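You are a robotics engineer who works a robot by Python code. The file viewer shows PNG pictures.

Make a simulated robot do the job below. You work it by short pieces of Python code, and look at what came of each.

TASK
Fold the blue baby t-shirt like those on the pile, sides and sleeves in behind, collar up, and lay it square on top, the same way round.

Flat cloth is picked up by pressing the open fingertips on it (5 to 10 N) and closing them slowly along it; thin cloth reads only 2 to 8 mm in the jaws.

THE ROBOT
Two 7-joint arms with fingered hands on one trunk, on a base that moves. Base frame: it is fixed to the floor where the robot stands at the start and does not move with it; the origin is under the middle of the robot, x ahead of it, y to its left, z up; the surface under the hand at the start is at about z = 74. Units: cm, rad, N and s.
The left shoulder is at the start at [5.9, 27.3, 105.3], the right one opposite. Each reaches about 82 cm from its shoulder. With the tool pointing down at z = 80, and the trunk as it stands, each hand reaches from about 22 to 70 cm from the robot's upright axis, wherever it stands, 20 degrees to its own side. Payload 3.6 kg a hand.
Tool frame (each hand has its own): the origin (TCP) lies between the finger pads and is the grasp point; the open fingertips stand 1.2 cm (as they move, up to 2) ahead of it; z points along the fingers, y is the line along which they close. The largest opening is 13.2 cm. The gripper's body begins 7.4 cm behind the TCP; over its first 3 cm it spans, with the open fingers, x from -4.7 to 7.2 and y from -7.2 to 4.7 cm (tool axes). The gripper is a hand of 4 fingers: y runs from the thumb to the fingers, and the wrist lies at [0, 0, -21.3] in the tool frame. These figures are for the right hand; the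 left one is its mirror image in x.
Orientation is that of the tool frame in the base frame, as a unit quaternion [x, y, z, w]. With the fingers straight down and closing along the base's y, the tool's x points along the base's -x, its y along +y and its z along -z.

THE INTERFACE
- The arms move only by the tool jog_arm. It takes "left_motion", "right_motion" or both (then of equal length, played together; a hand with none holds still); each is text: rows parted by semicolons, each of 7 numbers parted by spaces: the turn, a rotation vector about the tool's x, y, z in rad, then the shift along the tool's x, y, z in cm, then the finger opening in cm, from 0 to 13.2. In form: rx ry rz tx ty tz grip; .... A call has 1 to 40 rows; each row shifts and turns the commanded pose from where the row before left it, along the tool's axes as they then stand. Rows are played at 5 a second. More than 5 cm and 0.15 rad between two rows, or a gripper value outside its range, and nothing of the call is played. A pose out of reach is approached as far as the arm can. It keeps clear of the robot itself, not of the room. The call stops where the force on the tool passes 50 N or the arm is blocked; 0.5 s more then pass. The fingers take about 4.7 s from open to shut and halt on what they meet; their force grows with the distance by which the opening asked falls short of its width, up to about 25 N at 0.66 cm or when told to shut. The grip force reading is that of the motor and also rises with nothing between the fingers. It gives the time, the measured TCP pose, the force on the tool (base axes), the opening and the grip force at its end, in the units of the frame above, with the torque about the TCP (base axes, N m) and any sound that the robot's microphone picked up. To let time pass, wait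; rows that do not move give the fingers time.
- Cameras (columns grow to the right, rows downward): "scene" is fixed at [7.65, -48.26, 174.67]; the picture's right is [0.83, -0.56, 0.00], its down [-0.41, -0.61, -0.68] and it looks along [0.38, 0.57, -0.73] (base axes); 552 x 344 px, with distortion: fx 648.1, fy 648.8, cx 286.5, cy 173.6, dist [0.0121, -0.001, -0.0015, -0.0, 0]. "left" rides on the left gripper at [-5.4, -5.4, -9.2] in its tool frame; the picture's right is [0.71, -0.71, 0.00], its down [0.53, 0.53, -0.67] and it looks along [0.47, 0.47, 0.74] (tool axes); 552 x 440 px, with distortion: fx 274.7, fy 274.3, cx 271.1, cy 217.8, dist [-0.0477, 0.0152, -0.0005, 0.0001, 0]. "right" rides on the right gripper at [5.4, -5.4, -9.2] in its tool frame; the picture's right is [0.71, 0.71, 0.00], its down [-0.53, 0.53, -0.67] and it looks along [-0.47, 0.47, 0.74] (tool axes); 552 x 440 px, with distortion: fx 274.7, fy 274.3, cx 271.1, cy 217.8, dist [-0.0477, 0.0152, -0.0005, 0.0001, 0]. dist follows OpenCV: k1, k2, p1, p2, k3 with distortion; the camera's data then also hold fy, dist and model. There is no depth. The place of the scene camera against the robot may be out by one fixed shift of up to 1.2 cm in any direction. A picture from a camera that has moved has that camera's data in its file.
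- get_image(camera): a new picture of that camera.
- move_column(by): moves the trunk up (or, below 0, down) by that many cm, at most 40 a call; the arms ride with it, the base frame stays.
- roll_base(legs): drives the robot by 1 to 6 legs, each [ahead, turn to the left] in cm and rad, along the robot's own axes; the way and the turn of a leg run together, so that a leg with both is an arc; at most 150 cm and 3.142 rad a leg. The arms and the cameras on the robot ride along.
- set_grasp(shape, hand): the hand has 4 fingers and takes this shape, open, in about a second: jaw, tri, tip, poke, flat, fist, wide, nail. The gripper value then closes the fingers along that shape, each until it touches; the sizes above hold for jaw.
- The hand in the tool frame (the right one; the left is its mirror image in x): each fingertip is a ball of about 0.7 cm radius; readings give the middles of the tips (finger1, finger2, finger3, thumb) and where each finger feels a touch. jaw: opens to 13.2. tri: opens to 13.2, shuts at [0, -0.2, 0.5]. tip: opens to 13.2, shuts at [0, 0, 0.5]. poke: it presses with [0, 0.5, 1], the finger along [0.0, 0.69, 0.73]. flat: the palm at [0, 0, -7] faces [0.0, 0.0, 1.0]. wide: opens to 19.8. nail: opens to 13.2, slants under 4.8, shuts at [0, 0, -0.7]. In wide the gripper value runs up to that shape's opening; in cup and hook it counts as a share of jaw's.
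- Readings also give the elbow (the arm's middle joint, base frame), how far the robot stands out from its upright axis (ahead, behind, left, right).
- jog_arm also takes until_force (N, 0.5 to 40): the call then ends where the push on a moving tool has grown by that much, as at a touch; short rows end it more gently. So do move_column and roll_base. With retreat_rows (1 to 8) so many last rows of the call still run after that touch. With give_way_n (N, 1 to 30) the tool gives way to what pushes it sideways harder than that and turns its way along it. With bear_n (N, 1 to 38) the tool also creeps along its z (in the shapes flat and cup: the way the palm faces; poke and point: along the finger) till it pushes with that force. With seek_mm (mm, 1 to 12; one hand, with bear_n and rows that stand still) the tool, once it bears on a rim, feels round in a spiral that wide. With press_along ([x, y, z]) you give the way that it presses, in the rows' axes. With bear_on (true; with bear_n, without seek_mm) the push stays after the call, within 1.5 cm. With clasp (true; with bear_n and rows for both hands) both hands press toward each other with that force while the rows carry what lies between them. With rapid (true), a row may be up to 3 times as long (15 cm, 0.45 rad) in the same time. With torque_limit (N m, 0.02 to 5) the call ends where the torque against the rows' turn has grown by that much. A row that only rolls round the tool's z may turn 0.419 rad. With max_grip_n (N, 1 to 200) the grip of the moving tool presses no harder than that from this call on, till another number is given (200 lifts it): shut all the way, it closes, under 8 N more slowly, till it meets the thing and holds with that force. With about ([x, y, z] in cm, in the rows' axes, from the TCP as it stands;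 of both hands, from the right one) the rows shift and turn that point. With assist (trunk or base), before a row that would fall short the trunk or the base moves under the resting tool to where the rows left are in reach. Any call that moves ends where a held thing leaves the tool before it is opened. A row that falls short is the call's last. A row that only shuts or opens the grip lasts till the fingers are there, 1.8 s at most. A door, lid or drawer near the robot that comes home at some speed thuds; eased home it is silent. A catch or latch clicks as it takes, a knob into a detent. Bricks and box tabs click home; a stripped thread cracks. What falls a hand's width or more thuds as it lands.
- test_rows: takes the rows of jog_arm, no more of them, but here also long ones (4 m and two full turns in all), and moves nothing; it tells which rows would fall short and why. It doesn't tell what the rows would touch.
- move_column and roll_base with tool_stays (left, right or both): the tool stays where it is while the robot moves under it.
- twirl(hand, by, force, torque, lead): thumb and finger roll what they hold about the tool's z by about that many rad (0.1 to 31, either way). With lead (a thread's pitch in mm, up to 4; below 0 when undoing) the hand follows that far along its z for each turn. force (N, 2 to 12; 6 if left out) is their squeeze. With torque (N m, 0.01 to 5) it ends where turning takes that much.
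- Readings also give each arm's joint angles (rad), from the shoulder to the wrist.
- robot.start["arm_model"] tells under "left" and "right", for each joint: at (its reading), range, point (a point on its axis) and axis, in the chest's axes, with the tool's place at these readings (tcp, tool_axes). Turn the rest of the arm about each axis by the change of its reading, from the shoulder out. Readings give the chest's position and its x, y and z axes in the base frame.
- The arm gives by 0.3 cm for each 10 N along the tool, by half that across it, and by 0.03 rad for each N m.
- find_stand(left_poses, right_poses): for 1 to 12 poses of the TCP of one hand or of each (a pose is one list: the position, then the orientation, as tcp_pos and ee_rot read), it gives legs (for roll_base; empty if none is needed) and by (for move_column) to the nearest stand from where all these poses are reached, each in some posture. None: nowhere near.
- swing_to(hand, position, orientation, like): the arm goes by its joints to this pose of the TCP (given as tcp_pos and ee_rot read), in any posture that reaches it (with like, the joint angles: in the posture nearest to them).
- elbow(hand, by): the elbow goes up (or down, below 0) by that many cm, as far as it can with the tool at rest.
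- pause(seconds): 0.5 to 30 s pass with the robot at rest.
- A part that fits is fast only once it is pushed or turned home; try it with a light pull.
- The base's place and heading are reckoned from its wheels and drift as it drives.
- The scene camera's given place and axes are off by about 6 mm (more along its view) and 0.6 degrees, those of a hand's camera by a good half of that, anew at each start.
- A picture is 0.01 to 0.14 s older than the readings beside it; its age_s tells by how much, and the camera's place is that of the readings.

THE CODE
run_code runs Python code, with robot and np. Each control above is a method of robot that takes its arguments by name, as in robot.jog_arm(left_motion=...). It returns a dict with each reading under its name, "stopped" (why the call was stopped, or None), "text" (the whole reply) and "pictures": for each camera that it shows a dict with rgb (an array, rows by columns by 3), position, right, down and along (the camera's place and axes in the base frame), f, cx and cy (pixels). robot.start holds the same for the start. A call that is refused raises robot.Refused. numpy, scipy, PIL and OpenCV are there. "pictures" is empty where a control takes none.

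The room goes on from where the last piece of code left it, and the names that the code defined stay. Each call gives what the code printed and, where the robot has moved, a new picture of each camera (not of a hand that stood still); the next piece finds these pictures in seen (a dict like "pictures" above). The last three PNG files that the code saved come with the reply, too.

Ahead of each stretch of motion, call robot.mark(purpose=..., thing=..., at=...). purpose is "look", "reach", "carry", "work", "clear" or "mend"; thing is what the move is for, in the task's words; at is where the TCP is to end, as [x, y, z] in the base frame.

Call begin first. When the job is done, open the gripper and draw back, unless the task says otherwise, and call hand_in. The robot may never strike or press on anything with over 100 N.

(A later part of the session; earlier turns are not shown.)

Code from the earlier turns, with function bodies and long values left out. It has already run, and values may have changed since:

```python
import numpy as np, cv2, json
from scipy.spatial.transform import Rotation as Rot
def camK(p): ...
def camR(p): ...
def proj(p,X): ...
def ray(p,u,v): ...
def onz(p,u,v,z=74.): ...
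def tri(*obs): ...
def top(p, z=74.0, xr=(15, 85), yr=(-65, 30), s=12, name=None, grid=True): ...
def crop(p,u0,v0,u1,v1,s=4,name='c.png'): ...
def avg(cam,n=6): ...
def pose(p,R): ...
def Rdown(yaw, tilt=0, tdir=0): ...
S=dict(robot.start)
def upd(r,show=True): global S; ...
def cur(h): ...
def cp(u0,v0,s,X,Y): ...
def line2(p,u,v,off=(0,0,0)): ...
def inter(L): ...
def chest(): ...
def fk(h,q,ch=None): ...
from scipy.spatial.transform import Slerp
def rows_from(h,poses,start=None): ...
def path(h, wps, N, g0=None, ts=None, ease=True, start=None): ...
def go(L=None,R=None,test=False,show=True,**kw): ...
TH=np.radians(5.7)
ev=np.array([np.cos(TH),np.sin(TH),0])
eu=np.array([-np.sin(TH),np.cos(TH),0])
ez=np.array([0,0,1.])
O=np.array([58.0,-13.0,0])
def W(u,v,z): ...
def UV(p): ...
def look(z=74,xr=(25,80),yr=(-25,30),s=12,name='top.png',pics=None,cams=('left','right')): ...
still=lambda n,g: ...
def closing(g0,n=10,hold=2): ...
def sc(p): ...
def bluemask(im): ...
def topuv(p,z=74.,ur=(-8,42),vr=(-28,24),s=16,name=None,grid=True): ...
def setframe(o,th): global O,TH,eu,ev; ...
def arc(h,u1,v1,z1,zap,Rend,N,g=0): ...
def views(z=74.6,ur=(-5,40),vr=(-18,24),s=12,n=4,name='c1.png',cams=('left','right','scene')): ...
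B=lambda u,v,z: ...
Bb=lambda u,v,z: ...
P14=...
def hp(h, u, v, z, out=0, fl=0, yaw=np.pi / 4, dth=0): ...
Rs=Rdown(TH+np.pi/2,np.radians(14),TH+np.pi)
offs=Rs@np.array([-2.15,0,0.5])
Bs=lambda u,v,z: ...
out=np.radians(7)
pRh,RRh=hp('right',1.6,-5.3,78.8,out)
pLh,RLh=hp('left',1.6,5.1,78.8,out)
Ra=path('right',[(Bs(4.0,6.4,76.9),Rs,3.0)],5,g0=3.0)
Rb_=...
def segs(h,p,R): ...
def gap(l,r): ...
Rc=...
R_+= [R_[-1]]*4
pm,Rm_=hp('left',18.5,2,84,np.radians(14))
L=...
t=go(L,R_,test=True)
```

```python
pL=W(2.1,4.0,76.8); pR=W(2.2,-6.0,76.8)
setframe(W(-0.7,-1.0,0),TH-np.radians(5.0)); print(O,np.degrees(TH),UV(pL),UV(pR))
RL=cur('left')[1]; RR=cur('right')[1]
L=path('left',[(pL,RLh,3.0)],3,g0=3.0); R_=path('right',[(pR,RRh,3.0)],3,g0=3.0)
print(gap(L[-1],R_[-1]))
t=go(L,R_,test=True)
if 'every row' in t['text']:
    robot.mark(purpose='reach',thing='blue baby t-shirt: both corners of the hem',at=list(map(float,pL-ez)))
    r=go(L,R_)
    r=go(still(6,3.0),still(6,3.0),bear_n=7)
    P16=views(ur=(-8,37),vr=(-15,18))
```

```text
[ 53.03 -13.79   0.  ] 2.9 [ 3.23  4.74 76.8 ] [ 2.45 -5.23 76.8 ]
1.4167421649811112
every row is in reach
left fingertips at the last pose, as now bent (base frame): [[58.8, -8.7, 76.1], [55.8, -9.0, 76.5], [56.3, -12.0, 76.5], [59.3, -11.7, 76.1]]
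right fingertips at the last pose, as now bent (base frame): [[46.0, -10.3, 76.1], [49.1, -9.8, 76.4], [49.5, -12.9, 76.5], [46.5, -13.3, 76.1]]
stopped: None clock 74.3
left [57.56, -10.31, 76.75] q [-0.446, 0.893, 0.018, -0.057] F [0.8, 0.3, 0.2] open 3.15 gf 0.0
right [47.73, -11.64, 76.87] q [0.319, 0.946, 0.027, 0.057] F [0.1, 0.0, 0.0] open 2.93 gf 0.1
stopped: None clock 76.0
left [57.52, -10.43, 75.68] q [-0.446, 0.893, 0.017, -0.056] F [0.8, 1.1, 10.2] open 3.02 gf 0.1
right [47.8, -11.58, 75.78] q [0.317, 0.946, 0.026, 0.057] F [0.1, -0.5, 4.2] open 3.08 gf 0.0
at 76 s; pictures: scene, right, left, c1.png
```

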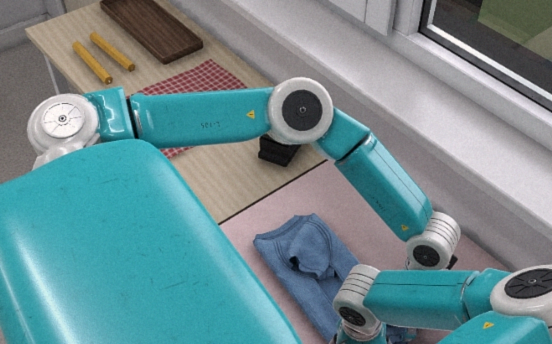

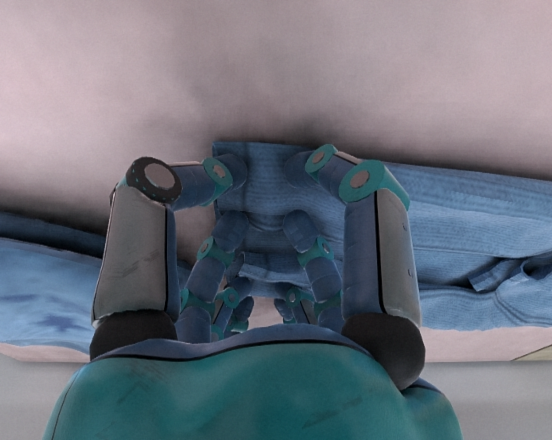

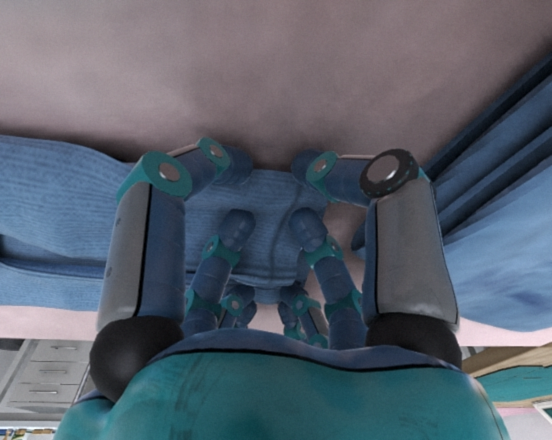

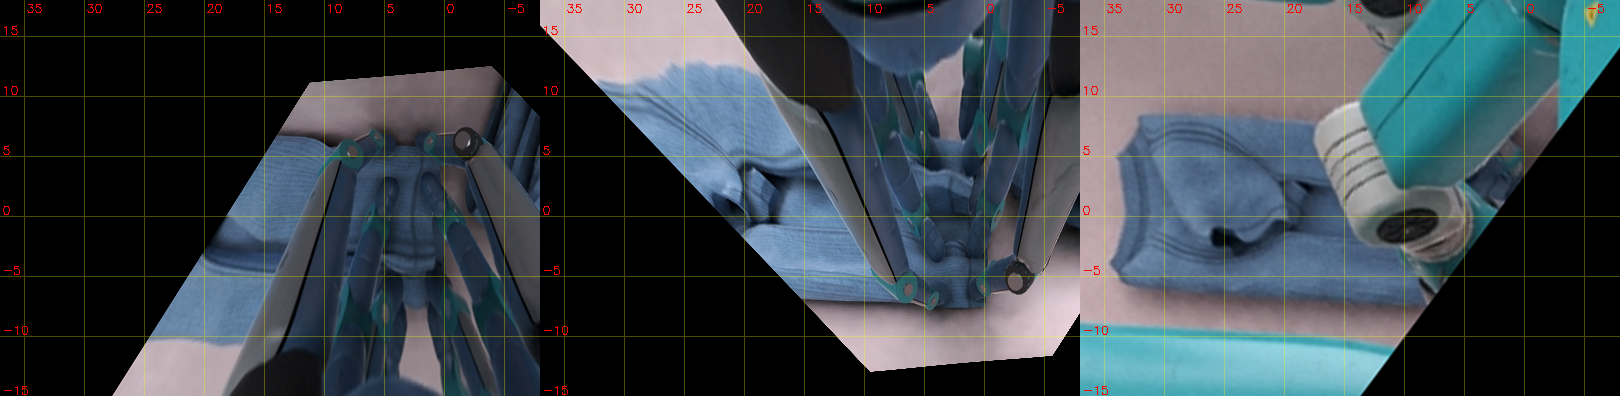

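```python
robot.mark(purpose='work',thing='blue baby t-shirt: pinch the hem',at=S['left_tcp_pos'])
r=go(closing(3.0,9,1),closing(3.0,9,1),bear_n=7); print(S['left_fingertips'],S['right_fingertips'])
P17=views(ur=(-8,37),vr=(-15,18))
# test the fold
def hemarc(uend,zend,zap,flL,flR,N,vL,vR,outend=np.radians(12)):
    res={}
    for h,fl,ve in (('left',flL,vL),('right',flR,vR)):
        _,Re_=hp(h,0,0,0,outend,fl)
        res[h]=arc(h,uend[h],ve,zend,zap,Re_,N)
    return res['left'],res['right']
for flR in (0,10,20):
    L,R_=hemarc({'left':27.5,'right':26.5},78.8,87,np.radians(40),np.radians(flR),22,5.6,-4.2)
    print(flR,min(gap(a,b) for a,b in zip(L,R_))); t=go(L,R_,test=True)
```

```text
stopped: None clock 79.9
left [57.42, -10.39, 75.32] q [-0.446, 0.893, 0.017, -0.057] F [-0.4, -0.6, 8.1] open 1.81 gf 24.8
right [47.9, -11.57, 75.35] q [0.318, 0.946, 0.027, 0.058] F [0.1, 0.2, 5.2] open 1.69 gf 25.0
[[-0.95, 0.02, 0.13], [-0.01, 1.01, 0.15], [0.89, 0.02, 0.03], [0.03, -0.89, 0.16]] [[0.81, 0.01, 0.22], [-0.05, 0.8, 0.17], [-0.83, -0.03, 0.1], [0.04, -0.73, 0.12]]
0 1.0226156945255545
right hand would fall short: row 17, 18, 19, 20, 21, 22 (row 17: the arm would meet the robot's body; short by 1.4 cm and 0.0 rad; the last pose is in reach with the trunk moved by -40.0 cm; with assist the robot looks for a place from which the rows are in reach)
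left fingertips at the last pose, as now bent (base frame): [[57.8, 14.3, 78.0], [56.5, 14.4, 78.2], [56.7, 13.5, 79.1], [57.8, 13.3, 78.8]]
right fingertips at the last pose, as now bent (base frame): [[46.9, 13.0, 78.2], [48.0, 13.1, 78.4], [48.1, 12.0, 78.4], [46.9, 11.9, 78.3]]
10 1.0224225586072229
right hand would fall short: row 15, 16, 17, 18, 19, 20, 21, 22 (row 15: the arm would meet the robot's body; short by 1.7 cm and 0.017 rad; no clear posture reaches the last pose from here; it does with the tool turned by [0.506, 0.052, 0.105] rad about the base axes; with assist the robot looks for a place from which the rows are in reach)
left fingertips at the last pose, as now bent (base frame): [[57.8, 14.3, 78.0], [56.5, 14.4, 78.2], [56.7, 13.5, 79.1], [57.8, 13.3, 78.8]]
right fingertips at the last pose, as now bent (base frame): [[46.9, 13.0, 78.1], [48.0, 13.1, 78.3], [48.0, 12.0, 78.5], [46.9, 11.9, 78.4]]
20 1.0223808171809865
right hand would fall short: row 14, 15, 16, 17, 18, 19, 20, 21, 22 (row 14: the arm would meet the robot's body; short by 1.6 cm and 0.017 rad; no clear posture reaches the last pose from here; with assist the robot looks for a place from which the rows are in reach)
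left fingertips at the last pose, as now bent (base frame): [[57.8, 14.3, 78.0], [56.5, 14.4, 78.2], [56.7, 13.5, 79.1], [57.8, 13.3, 78.8]]
right fingertips at the last pose, as now bent (base frame): [[46.9, 12.8, 78.0], [48.0, 13.0, 78.3], [48.1, 11.9, 78.6], [46.9, 11.8, 78.5]]
at 81 s; pictures: scene, right, left, c1.png
```

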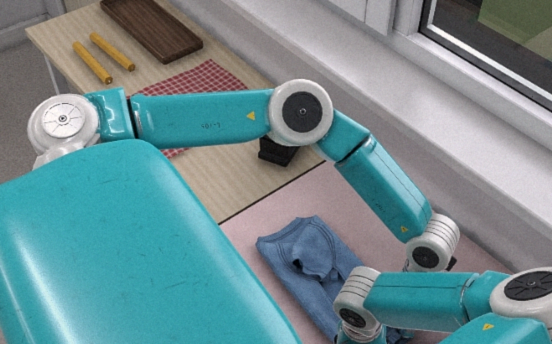

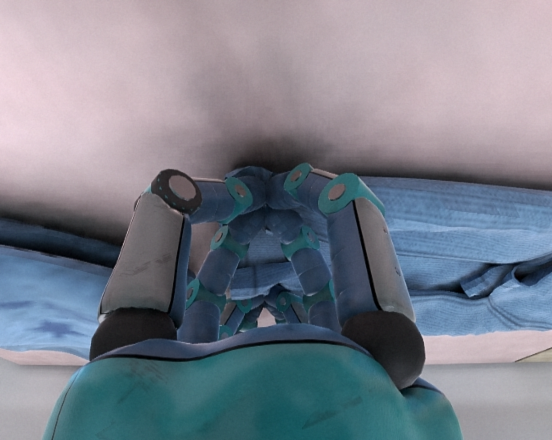

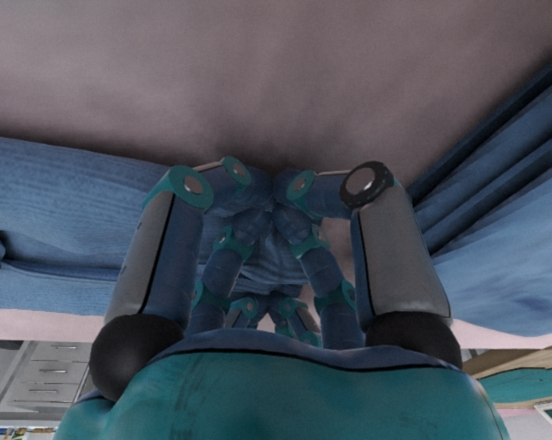

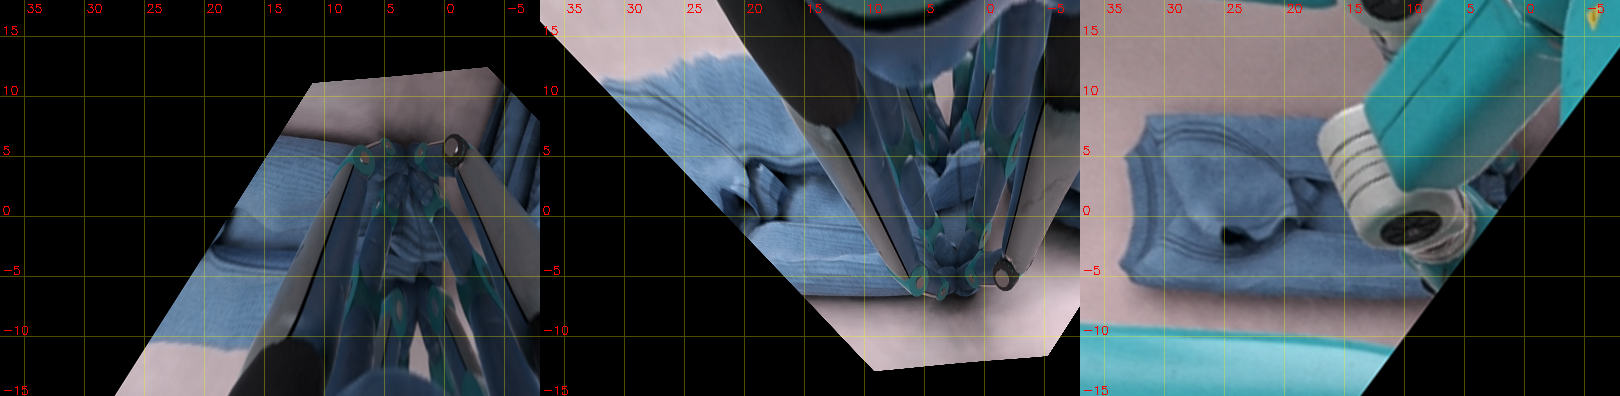

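```python
def hemarc(uend,zend,zap,flL,flR,N,vL,vR,oL,oR,dx=0):
    res={}
    for h,fl,ve,o in (('left',flL,vL,oL),('right',flR,vR,oR)):
        _,Re_=hp(h,0,0,0,np.radians(o),np.radians(fl))
        res[h]=[(p+np.array([dx,0,0]),R,g) for p,R,g in arc(h,uend[h],ve,zend,zap,Re_,N)]
    return res['left'],res['right']
for oL,oR,flL,flR,dx in [(15,3,35,0,0),(20,-3,35,0,0),(20,-3,35,10,0),(25,-10,35,0,0),(25,-10,35,10,0),(15,7,35,0,4),(15,7,35,10,4)]:
    L,R_=hemarc({'left':27.5,'right':26.5},78.8,87,flL,flR,22,5.6,-4.2,oL,oR,dx)
    r=robot.test_rows(left_motion=rows_from('left',L),right_motion=rows_from('right',R_))
    print((oL,oR,flL,flR,dx),round(min(gap(a,b) for a,b in zip(L,R_)),2),[x[:230] for x in r['text'].split('\n') if 'fingertips' not in x])
print(S['right_joint angles'],S['right_elbow'])
```

```text
(15, 3, 35, 0, 0) 1.01 ["right hand would fall short: row 17, 18, 19, 20, 21, 22 (row 17: the arm would meet the robot's body; short by 1.5 cm and 0.0 rad; no clear posture reaches the last pose from here; it does with the tool turned by [0.524, 0.035, 0."]
(20, -3, 35, 0, 0) 1.02 ["right hand would fall short: row 16, 17, 18, 19, 20, 21, 22 (row 16: the arm would meet the robot's body; short by 0.4 cm and 0.0 rad; no clear posture reaches the last pose from here; it does with the tool turned by [0.524, 0.035"]
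(20, -3, 35, 10, 0) 1.01 ["right hand would fall short: row 15, 16, 17, 18, 19, 20, 21, 22 (row 15: the arm would meet the robot's body; short by 1.7 cm and 0.017 rad; no clear posture reaches the last pose from here; it does with the tool turned by [0.524,"]
(25, -10, 35, 0, 0) 1.01 ["right hand would fall short: row 16, 17, 18, 19, 20, 21, 22 (row 16: the arm would meet the robot's body; short by 0.7 cm and 0.0 rad; no clear posture reaches the last pose from here; it does with the tool turned by [0.506, 0.035"]
(25, -10, 35, 10, 0) 1.01 ["right hand would fall short: row 15, 16, 17, 18, 19, 20, 21, 22 (row 15: the arm would meet the robot's body; short by 1.7 cm and 0.017 rad; no clear posture reaches the last pose from here; it does with the tool turned by [0.524,"]
(15, 7, 35, 0, 4) 1.02 ["right hand would fall short: row 17, 18, 19, 20, 21, 22 (row 17: the arm would meet the robot's body; short by 1.5 cm and 0.0 rad; no clear posture reaches the last pose from here; it does with the tool turned by [0.524, 0.035, 0."]
(15, 7, 35, 10, 4) 1.02 ["right hand would fall short: row 15, 16, 17, 18, 19, 20, 21, 22 (row 15: the arm would meet the robot's body; short by 1.7 cm and 0.017 rad; no clear posture reaches the last pose from here; it does with the tool turned by [0.524,"]
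[1.679, 0.398, -1.993, 1.948, 1.213, -0.909, 1.093] [49.88, -33.3, 115.5]
at 81 s; pictures: scene
```

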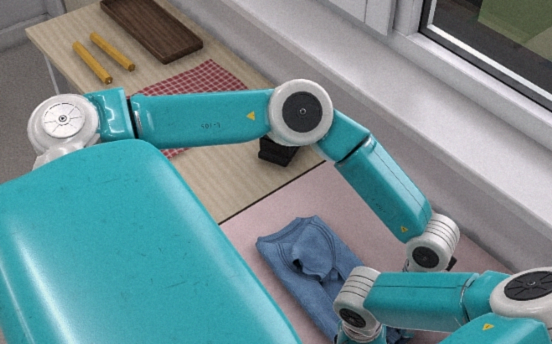

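```python
for uE,flR in [(22.3,0),(22.3,-5),(22.3,-10)]:
    L,R_=hemarc({'left':uE+0.6,'right':uE},79.6,85.5,0,flR,20,5.6,-4.4,9,7)
    t=robot.test_rows(left_motion=rows_from('left',L),right_motion=rows_from('right',R_))
    print(uE,flR,round(min(gap(a,b) for a,b in zip(L,R_)),2),t['text'][:200])
    if 'every row' in t['text']: break
print(np.array([UV(x[0]) for x in R_])[:,[0,2]].T)
if 'every row' in t['text']:
    robot.mark(purpose='work',thing='blue baby t-shirt: fold the hem up to the shoulders',at=list(map(float,L[-1][0])))
    r=go(L,R_)
    P18=views(ur=(-3,42),vr=(-15,18)); crop(P18['scene'],230,170,450,344,5,'c2.png')
```

```text
22.3 0 1.01 every row is in reach
left fingertips at the last pose, as now bent (base frame): [[58.0, 10.0, 79.2], [56.8, 9.9, 79.4], [56.9, 8.7, 79.4], [58.1, 8.7, 79.2]]
right fingertips at the last pose, as no
[[ 2.72  3.08  3.59  4.27  5.16  6.26  7.57  9.06 10.69 12.39 14.08 15.71
  17.2  18.51 19.61 20.5  21.18 21.69 22.05 22.3 ]
 [76.11 77.04 78.12 79.33 80.61 81.89 83.1  84.15 84.97 85.5  85.7  85.58
  85.17 84.52 83.7  82.81 81.89 81.03 80.25 79.6 ]]
stopped: None clock 86.6
left [57.51, 9.34, 79.45] q [-0.404, 0.912, 0.029, -0.068] F [0.5, -0.2, 0.3] open 1.81 gf 25.0
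right [47.52, 8.26, 79.34] q [0.354, 0.933, 0.024, 0.053] F [0.0, -0.2, -0.1] open 1.67 gf 24.7
at 87 s; pictures: scene, right, left, c1.png, c2.png
```

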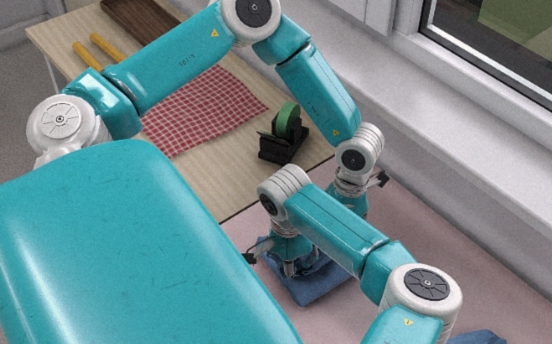

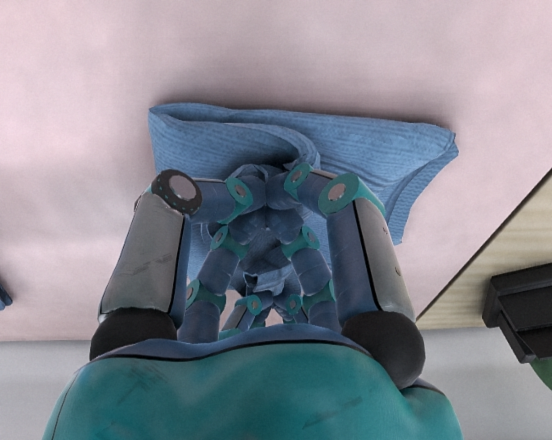

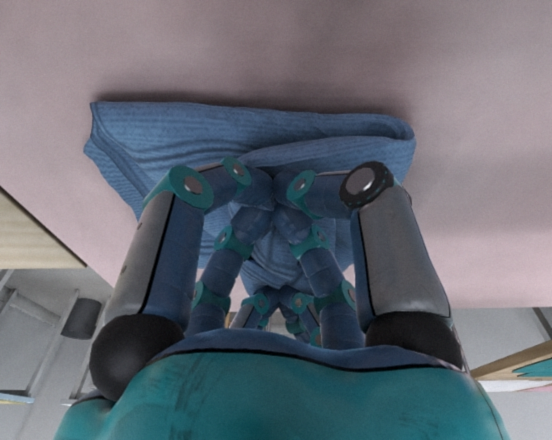

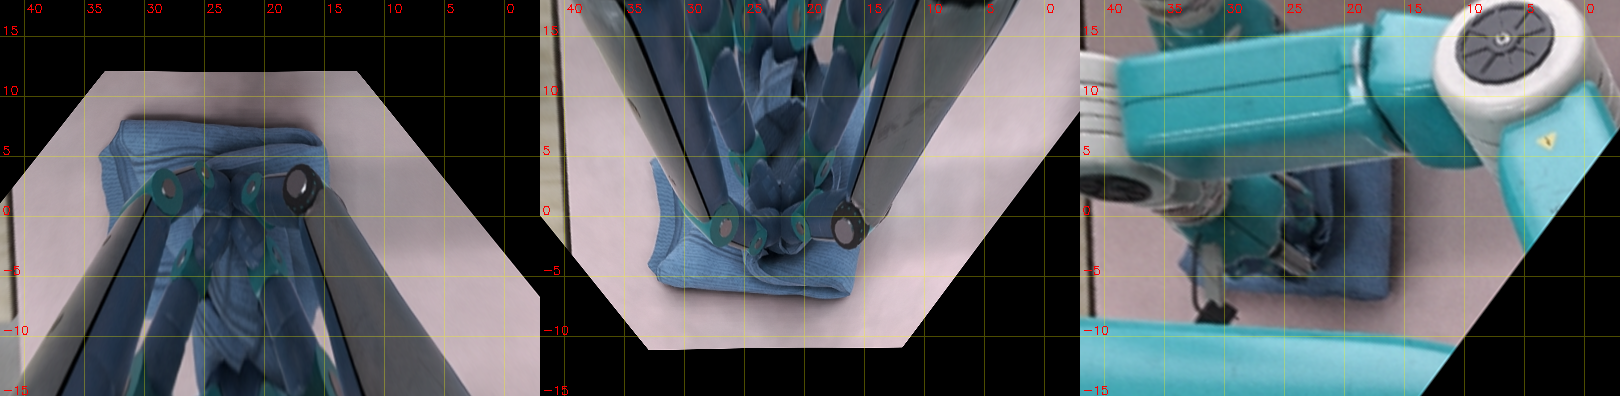

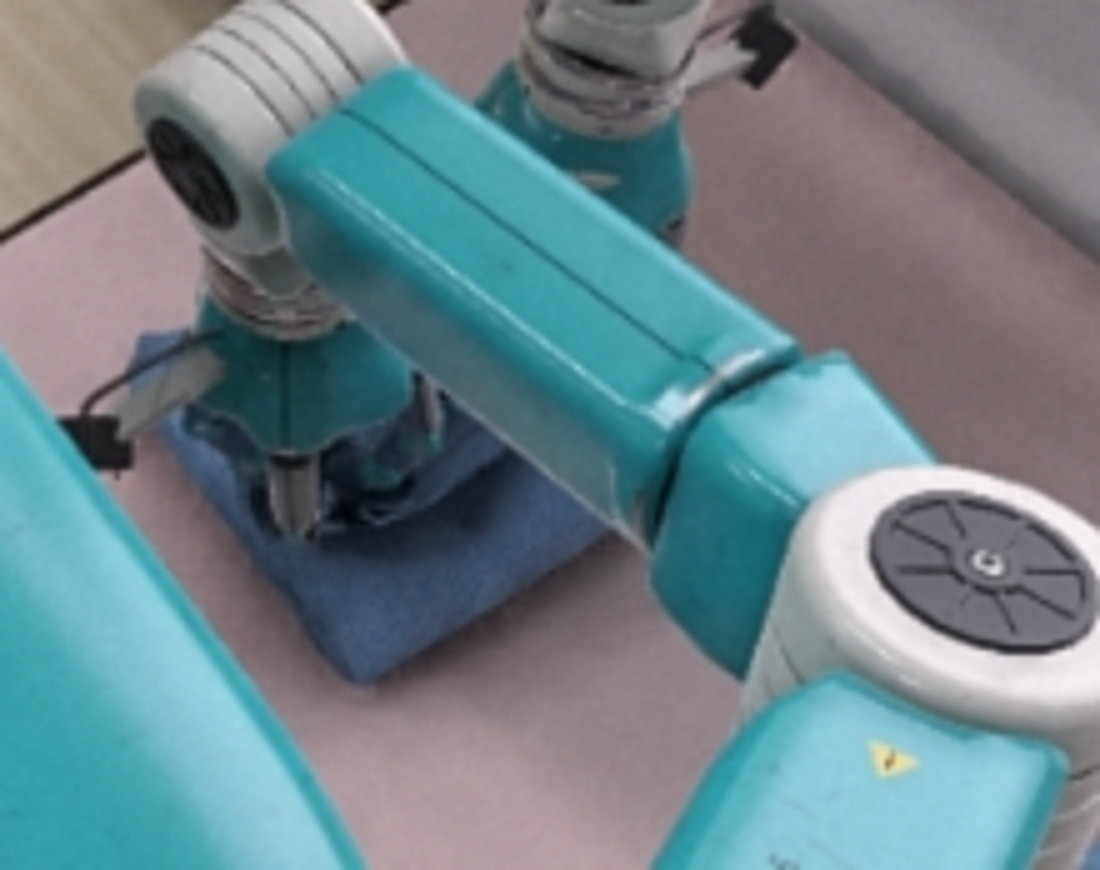

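```python
lean=np.radians(-22)
res={}
for h,u,v,o in (('left',22.9,5.6,9),('right',22.3,-4.4,7)):
    p,R=cur(h); _,Re_=hp(h,0,0,0,np.radians(o),lean)
    a=[(W(u,v,79.3),R,1.6),(W(u,v,79.1),R,2.2),(W(u,v,79.0),R,2.7),(W(u,v,79.1),R,3.0)]
    res[h]=a+path(h,[(W(u-0.8,v,80.6),Slerp([0,1],Rot.from_matrix([R,Re_]))([.4]).as_matrix()[0],3.0),(W(u-2.8,v,80.6),Re_,3.0)],6,g0=3.0,start=a[-1][:2])
L,R_=res['left'],res['right']
print(min(gap(a,b) for a,b in zip(L,R_))); t=go(L,R_,test=True)
if 'every row' in t['text']:
    robot.mark(purpose='clear',thing='blue baby t-shirt: let the hem go',at=list(map(float,L[-1][0])))
    r=go(L,R_)
    P19=views(z=77,ur=(5,40),vr=(-12,14),s=15); crop(P19['scene'],230,170,450,344,5,'c2.png')
```

```text
1.4787726144131685
every row is in reach
left fingertips at the last pose, as now bent (base frame): [[58.1, 7.3, 80.6], [56.9, 7.2, 80.8], [57.0, 6.0, 80.4], [58.2, 6.1, 80.1]]
right fingertips at the last pose, as now bent (base frame): [[47.0, 6.1, 80.6], [48.2, 6.1, 80.7], [48.3, 5.0, 80.2], [47.1, 5.0, 80.2]]
stopped: None clock 89.0
left [57.56, 6.54, 80.58] q [-0.41, 0.889, 0.206, -0.008] F [0.3, -0.2, -0.1] open 2.93 gf 0.1
right [47.62, 5.48, 80.93] q [0.364, 0.909, 0.201, -0.022] F [0.2, 0.0, -0.1] open 2.98 gf 0.0
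at 89 s; pictures: scene, right, left, c1.png, c2.png
```

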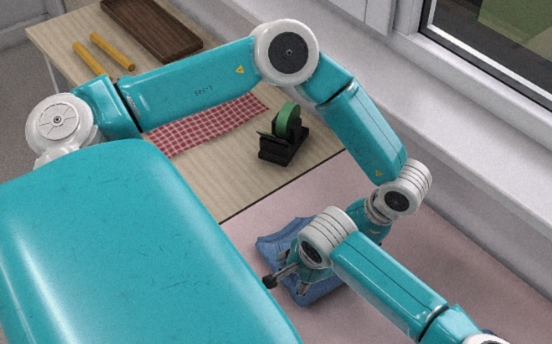

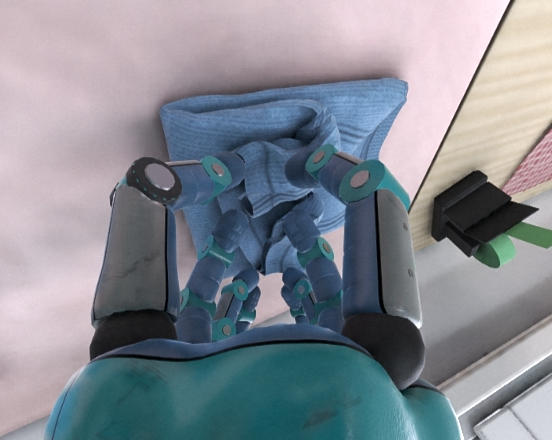

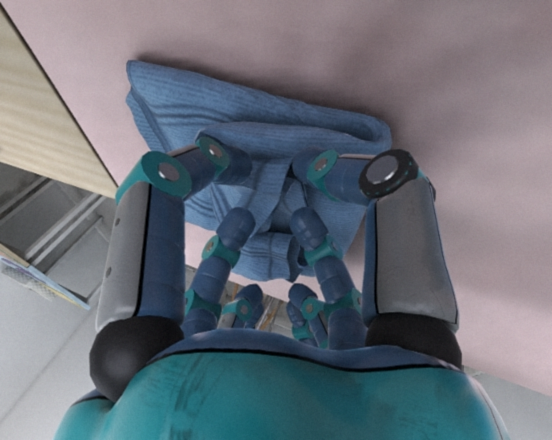

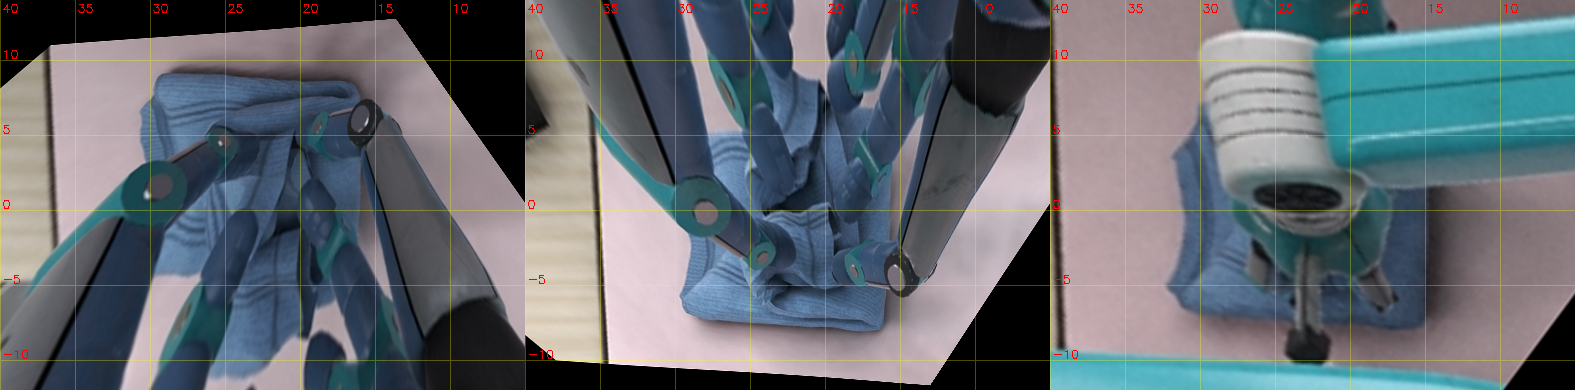

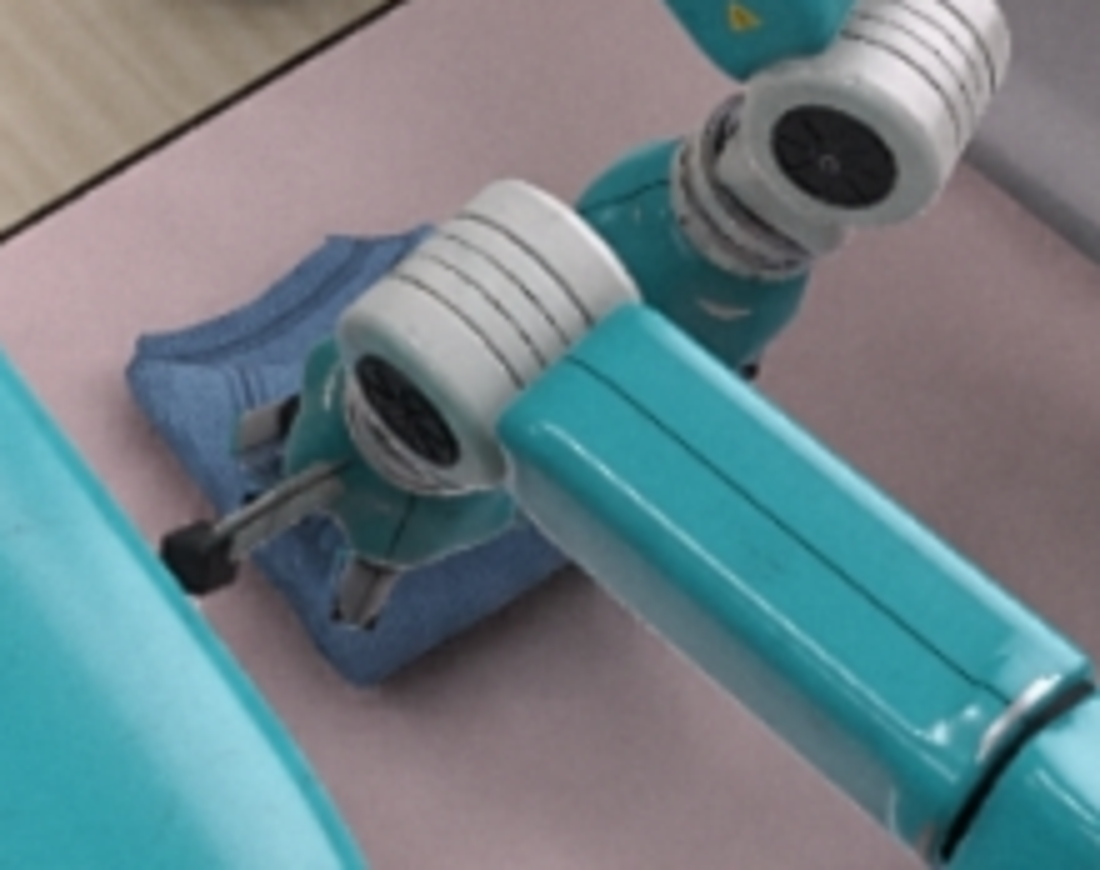

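```python
crop(P19['right'],150,70,420,300,4,'c1.png'); crop(P19['left'],120,50,410,300,4,'c2.png')
```

```text
at 89 s; pictures: c1.png, c2.png
```

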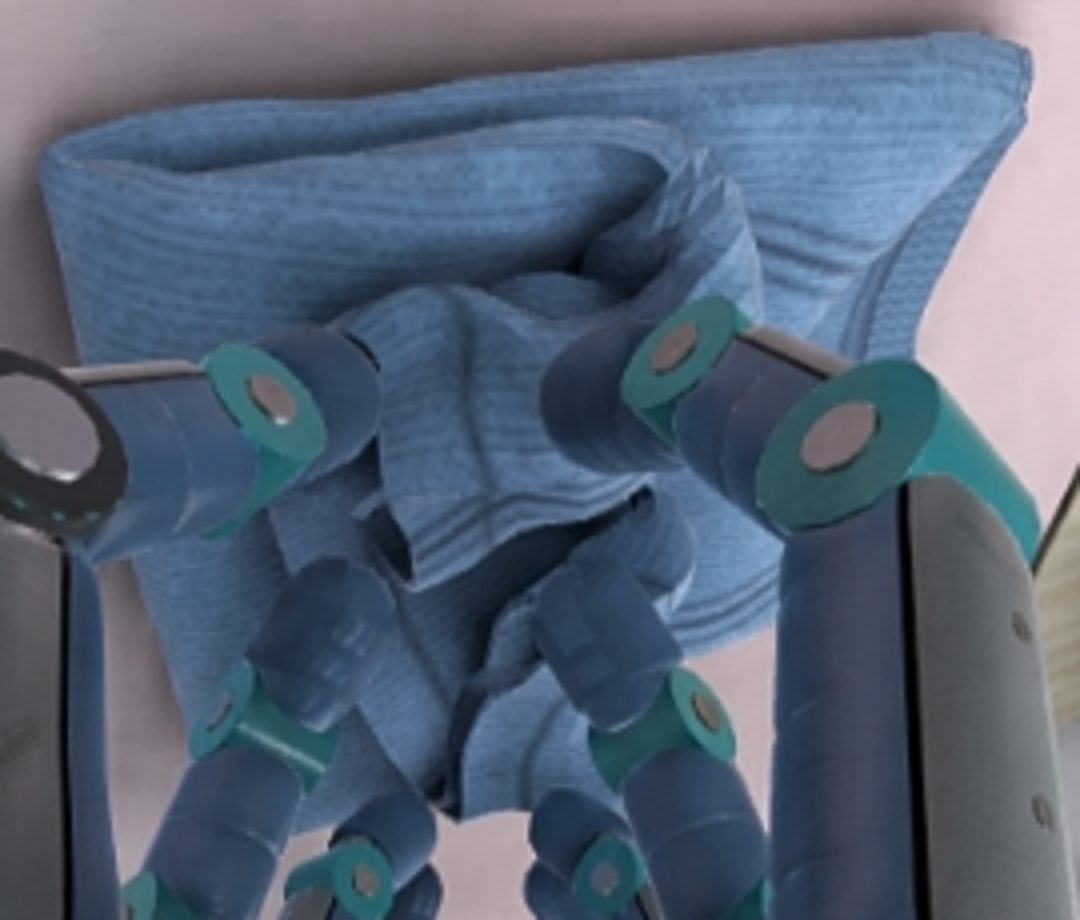

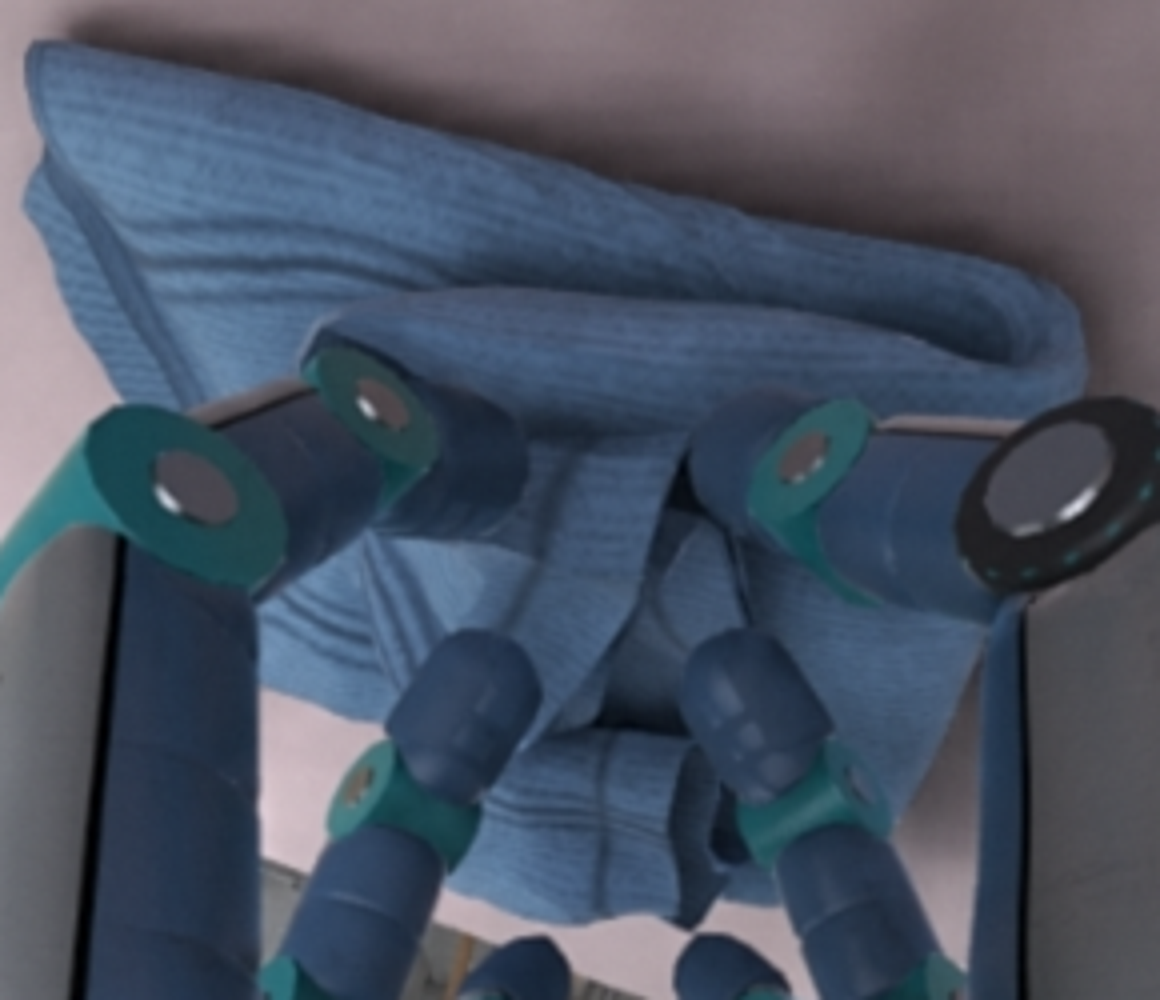

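```python
for nm,a,b in [('nearflap',(415,588),(692,742)),('near',(335,320),(690,925)),('far',(458,815),(690,432))]:
    X,e=tri((P19['right'],*cp(150,70,4,*a)),(P19['left'],*cp(120,50,4,*b))); print(nm,UV(X),np.round(e,2))
# fold loop at the near and far side: two views of the same hand camera
print('near loop',[UV(tri((P19['right'],*cp(150,70,4,*a)),(P18['right'],*b))[0]) for a,b in [((42,160),(149,109)),((1028,50),(456,133))]])
print('far',[UV(tri((P19['left'],*cp(120,50,4,*a)),(P18['left'],*b))[0]) for a,b in [((30,45),(90,103)),((1080,330),(414,132))]])
for h in ['left','right']:
    p,R=cur(h); print([UV(p+R@np.array(f)) for f in S[h+'_fingertips']])
```

```text
nearflap [19.67 -0.32 77.63] [0.05 0.05]
near [19.01 -5.82 78.11] [0.23 0.23]
far [20.02  6.36 78.04] [0. 0.]
near loop [array([16.16, -6.58, 74.56]), array([32.71, -5.07, 73.92])]
far [array([31.78,  7.93, 74.77]), array([16.17,  7.45, 76.19])]
[array([21.84,  7.04, 80.47]), array([21.56,  3.98, 80.86]), array([18.79,  3.9 , 79.67]), array([18.91,  6.99, 79.21])]
[array([21.19, -5.9 , 80.9 ]), array([21.1 , -2.86, 81.24]), array([18.21, -2.81, 80.09]), array([18.31, -5.94, 79.77])]
at 89 s; pictures: none, as the robot has not moved
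```

```python
RLs=hp('left',0,0,0,np.radians(9),lean)[1]; RRs=hp('right',0,0,0,np.radians(7),lean)[1]
def stroke(pts,N):
    return (path('left',[(W(u+0.6,5.4,z),RLs,3.0) for u,z in pts],N,g0=3.0), path('right',[(W(u,-4.3,z-0.05),RRs,3.0) for u,z in pts],N,g0=3.0))
L,R_=stroke([(18.8,79.7),(19.2,78.75),(22,78.75),(26.5,79.0)],12)
t=go(L,R_,test=True)
if 'every row' in t['text']:
    robot.mark(purpose='work',thing='blue baby t-shirt: stroke the hem flat',at=list(map(float,L[-1][0])))
    r=go(L,R_)
    P20=views(z=76,ur=(8,42),vr=(-12,14),s=15)
```

```text
every row is in reach
left fingertips at the last pose, as now bent (base frame): [[58.4, 15.4, 79.0], [55.4, 15.0, 79.4], [55.4, 12.2, 78.1], [58.5, 12.5, 77.8]]
right fingertips at the last pose, as now bent (base frame): [[45.8, 14.1, 78.8], [48.9, 14.1, 79.0], [49.1, 11.2, 78.0], [46.0, 11.2, 77.6]]
stopped: None clock 91.7
left [57.1, 13.55, 79.05] q [-0.411, 0.889, 0.205, -0.003] F [0.0, -0.7, 0.3] open 2.93 gf 0.2
right [47.42, 12.45, 78.86] q [0.364, 0.91, 0.196, -0.024] F [0.1, -0.2, -0.4] open 2.98 gf 0.0
at 92 s; pictures: scene, right, left, c1.png
```

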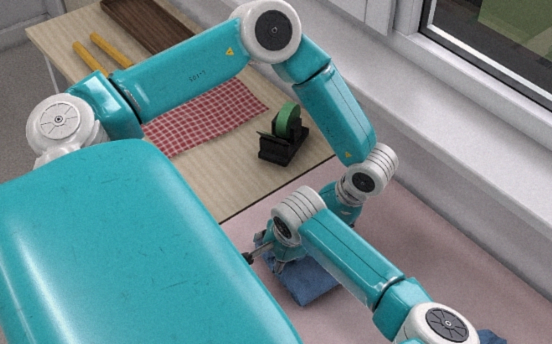

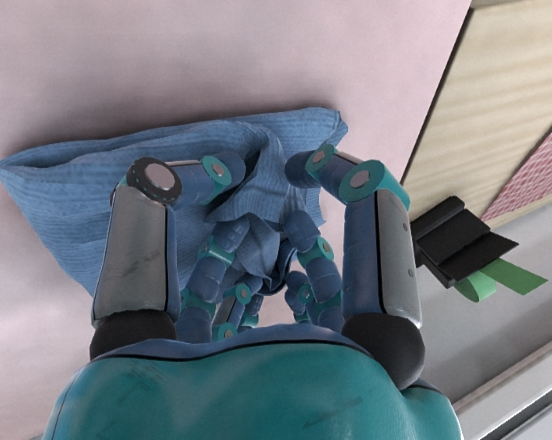

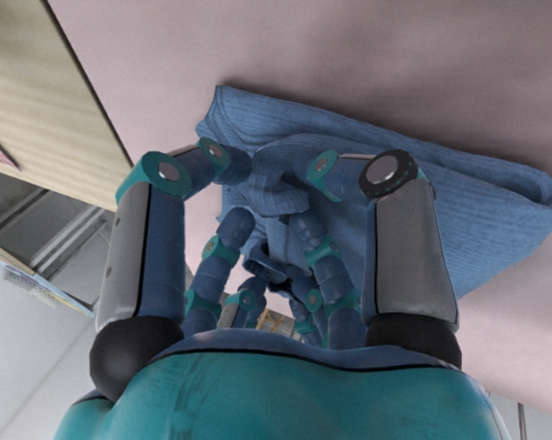

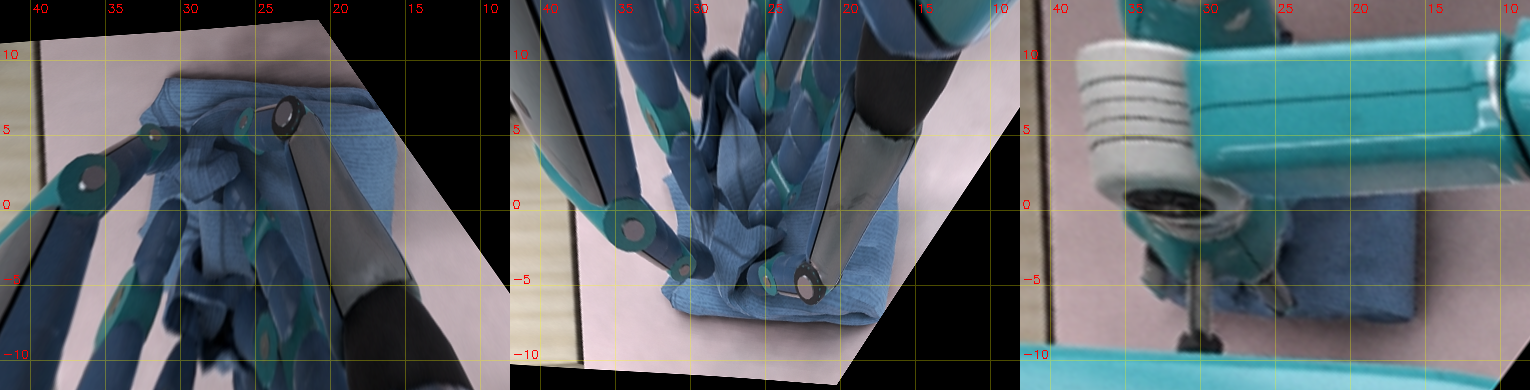

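```python
def stroke2(pts,N):
    return (path('left',[(W(u+0.6,5.4,z),hp('left',0,0,0,np.radians(9),np.radians(f))[1],3.0) for u,z,f in pts],N,g0=3.0),
            path('right',[(W(u,-4.3,z-0.05),hp('right',0,0,0,np.radians(7),np.radians(f))[1],3.0) for u,z,f in pts],N,g0=3.0))
L,R_=stroke2([(29.0,79.2,-26),(31.5,78.9,-31),(33.8,78.5,-36)],9)
t=go(L,R_,test=True)
if 'every row' in t['text']:
    robot.mark(purpose='work',thing='blue baby t-shirt: stroke the hem flat',at=list(map(float,L[-1][0])))
    r=go(L,R_)
    P21=views(z=76,ur=(8,42),vr=(-12,14),s=15)
```

```text
every row is in reach
left fingertips at the last pose, as now bent (base frame): [[58.0, 22.6, 78.8], [55.0, 22.1, 79.2], [55.0, 19.7, 77.3], [58.1, 20.1, 77.0]]
right fingertips at the last pose, as now bent (base frame): [[45.5, 21.3, 78.7], [48.6, 21.3, 79.0], [48.7, 18.8, 77.3], [45.6, 18.8, 76.9]]
stopped: None clock 95.5
left [56.54, 20.86, 78.46] q [-0.408, 0.856, 0.316, 0.043] F [-0.2, -0.7, -0.3] open 2.93 gf 0.1
right [47.05, 19.73, 78.44] q [0.359, 0.88, 0.304, -0.07] F [0.3, -0.2, -0.1] open 2.98 gf 0.1
at 96 s; pictures: scene, right, left, c1.png
```

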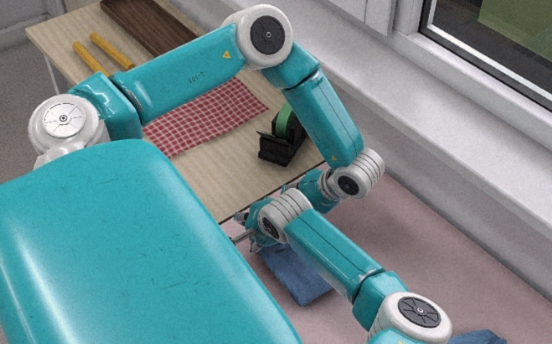

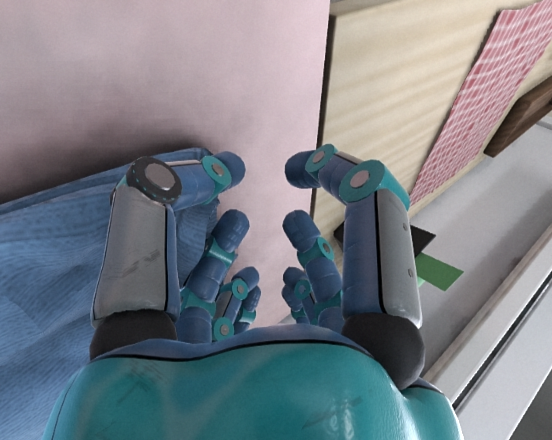

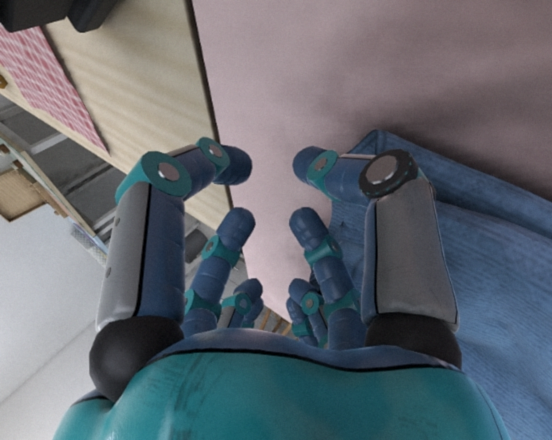

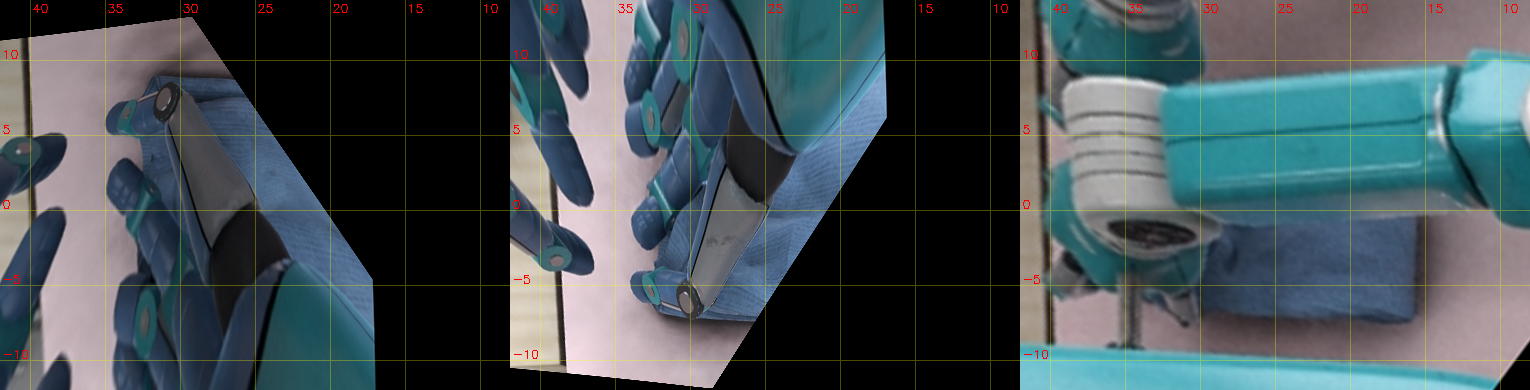

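```python
def both(pts,N,g0,vL=5.35,vR=-4.55,du=0.0,ts=None,oL=8,oR=7):
    return (path('left',[(W(u+du,vL,z),hp('left',0,0,0,np.radians(oL),np.radians(f))[1],g) for u,z,f,g in pts],N,g0=g0,ts=ts),
            path('right',[(W(u,vR,z),hp('right',0,0,0,np.radians(oR),np.radians(f))[1],g) for u,z,f,g in pts],N,g0=g0,ts=ts))
L,R_=both([(34.0,81.5,-34,3.2),(26,84,-20,3.6),(17.2,81.5,-4,3.6)],13,3.0)
print(min(gap(a,b) for a,b in zip(L,R_)))
t=go(L,R_,test=True)
if 'every row' in t['text']:
    robot.mark(purpose='reach',thing='blue baby t-shirt: corners of the half fold',at=list(map(float,L[-1][0])))
    r=go(L,R_)
    P22=views(z=75.5,ur=(8,42),vr=(-12,14),s=15); crop(P22['scene'],230,170,450,344,5,'c2.png')
```

```text
1.180938593832352
right hand would fall short: row 3 (row 3: the arm would meet the robot's body; short by 1.1 cm and 0.017 rad; another posture of the arm reaches the last pose; with assist the robot looks for a place from which the rows are in reach)
left fingertips at the last pose, as now bent (base frame): [[58.9, 5.4, 81.0], [55.9, 5.1, 81.4], [56.0, 2.1, 81.1], [59.1, 2.3, 80.7]]
right fingertips at the last pose, as now bent (base frame): [[46.0, 4.7, 80.8], [49.1, 4.8, 81.1], [49.3, 1.7, 81.0], [46.2, 1.6, 80.6]]
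at 96 s; pictures: scene
```

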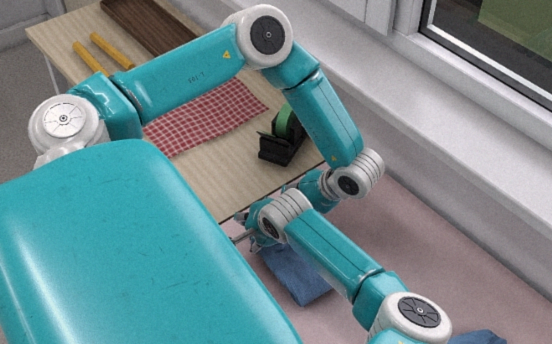

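```python
L,R_=both([(33.3,81.3,-38,3.2),(26,84,-27,3.6),(17.2,81.5,-4,3.6)],13,3.0)
t=go(L,R_,test=True)
if 'every row' in t['text']:
    robot.mark(purpose='reach',thing='blue baby t-shirt: corners of the half fold',at=list(map(float,L[-1][0])))
    r=go(L,R_)
    P22=views(z=75.5,ur=(8,42),vr=(-12,14),s=15); crop(P22['scene'],230,170,450,344,5,'c2.png')
```

```text
every row is in reach
left fingertips at the last pose, as now bent (base frame): [[58.9, 5.3, 81.0], [55.9, 5.1, 81.4], [56.0, 2.1, 81.1], [59.1, 2.2, 80.8]]
right fingertips at the last pose, as now bent (base frame): [[46.0, 4.7, 80.9], [49.1, 4.8, 81.1], [49.3, 1.7, 81.0], [46.2, 1.6, 80.6]]
stopped: None clock 98.6
left [57.55, 3.62, 81.58] q [-0.406, 0.91, 0.057, -0.054] F [0.5, -0.1, 0.4] open 3.4 gf 0.2
right [47.57, 3.14, 81.49] q [0.361, 0.93, 0.058, 0.042] F [0.3, 0.0, -0.1] open 3.46 gf 0.2
at 99 s; pictures: scene, right, left, c1.png, c2.png
```

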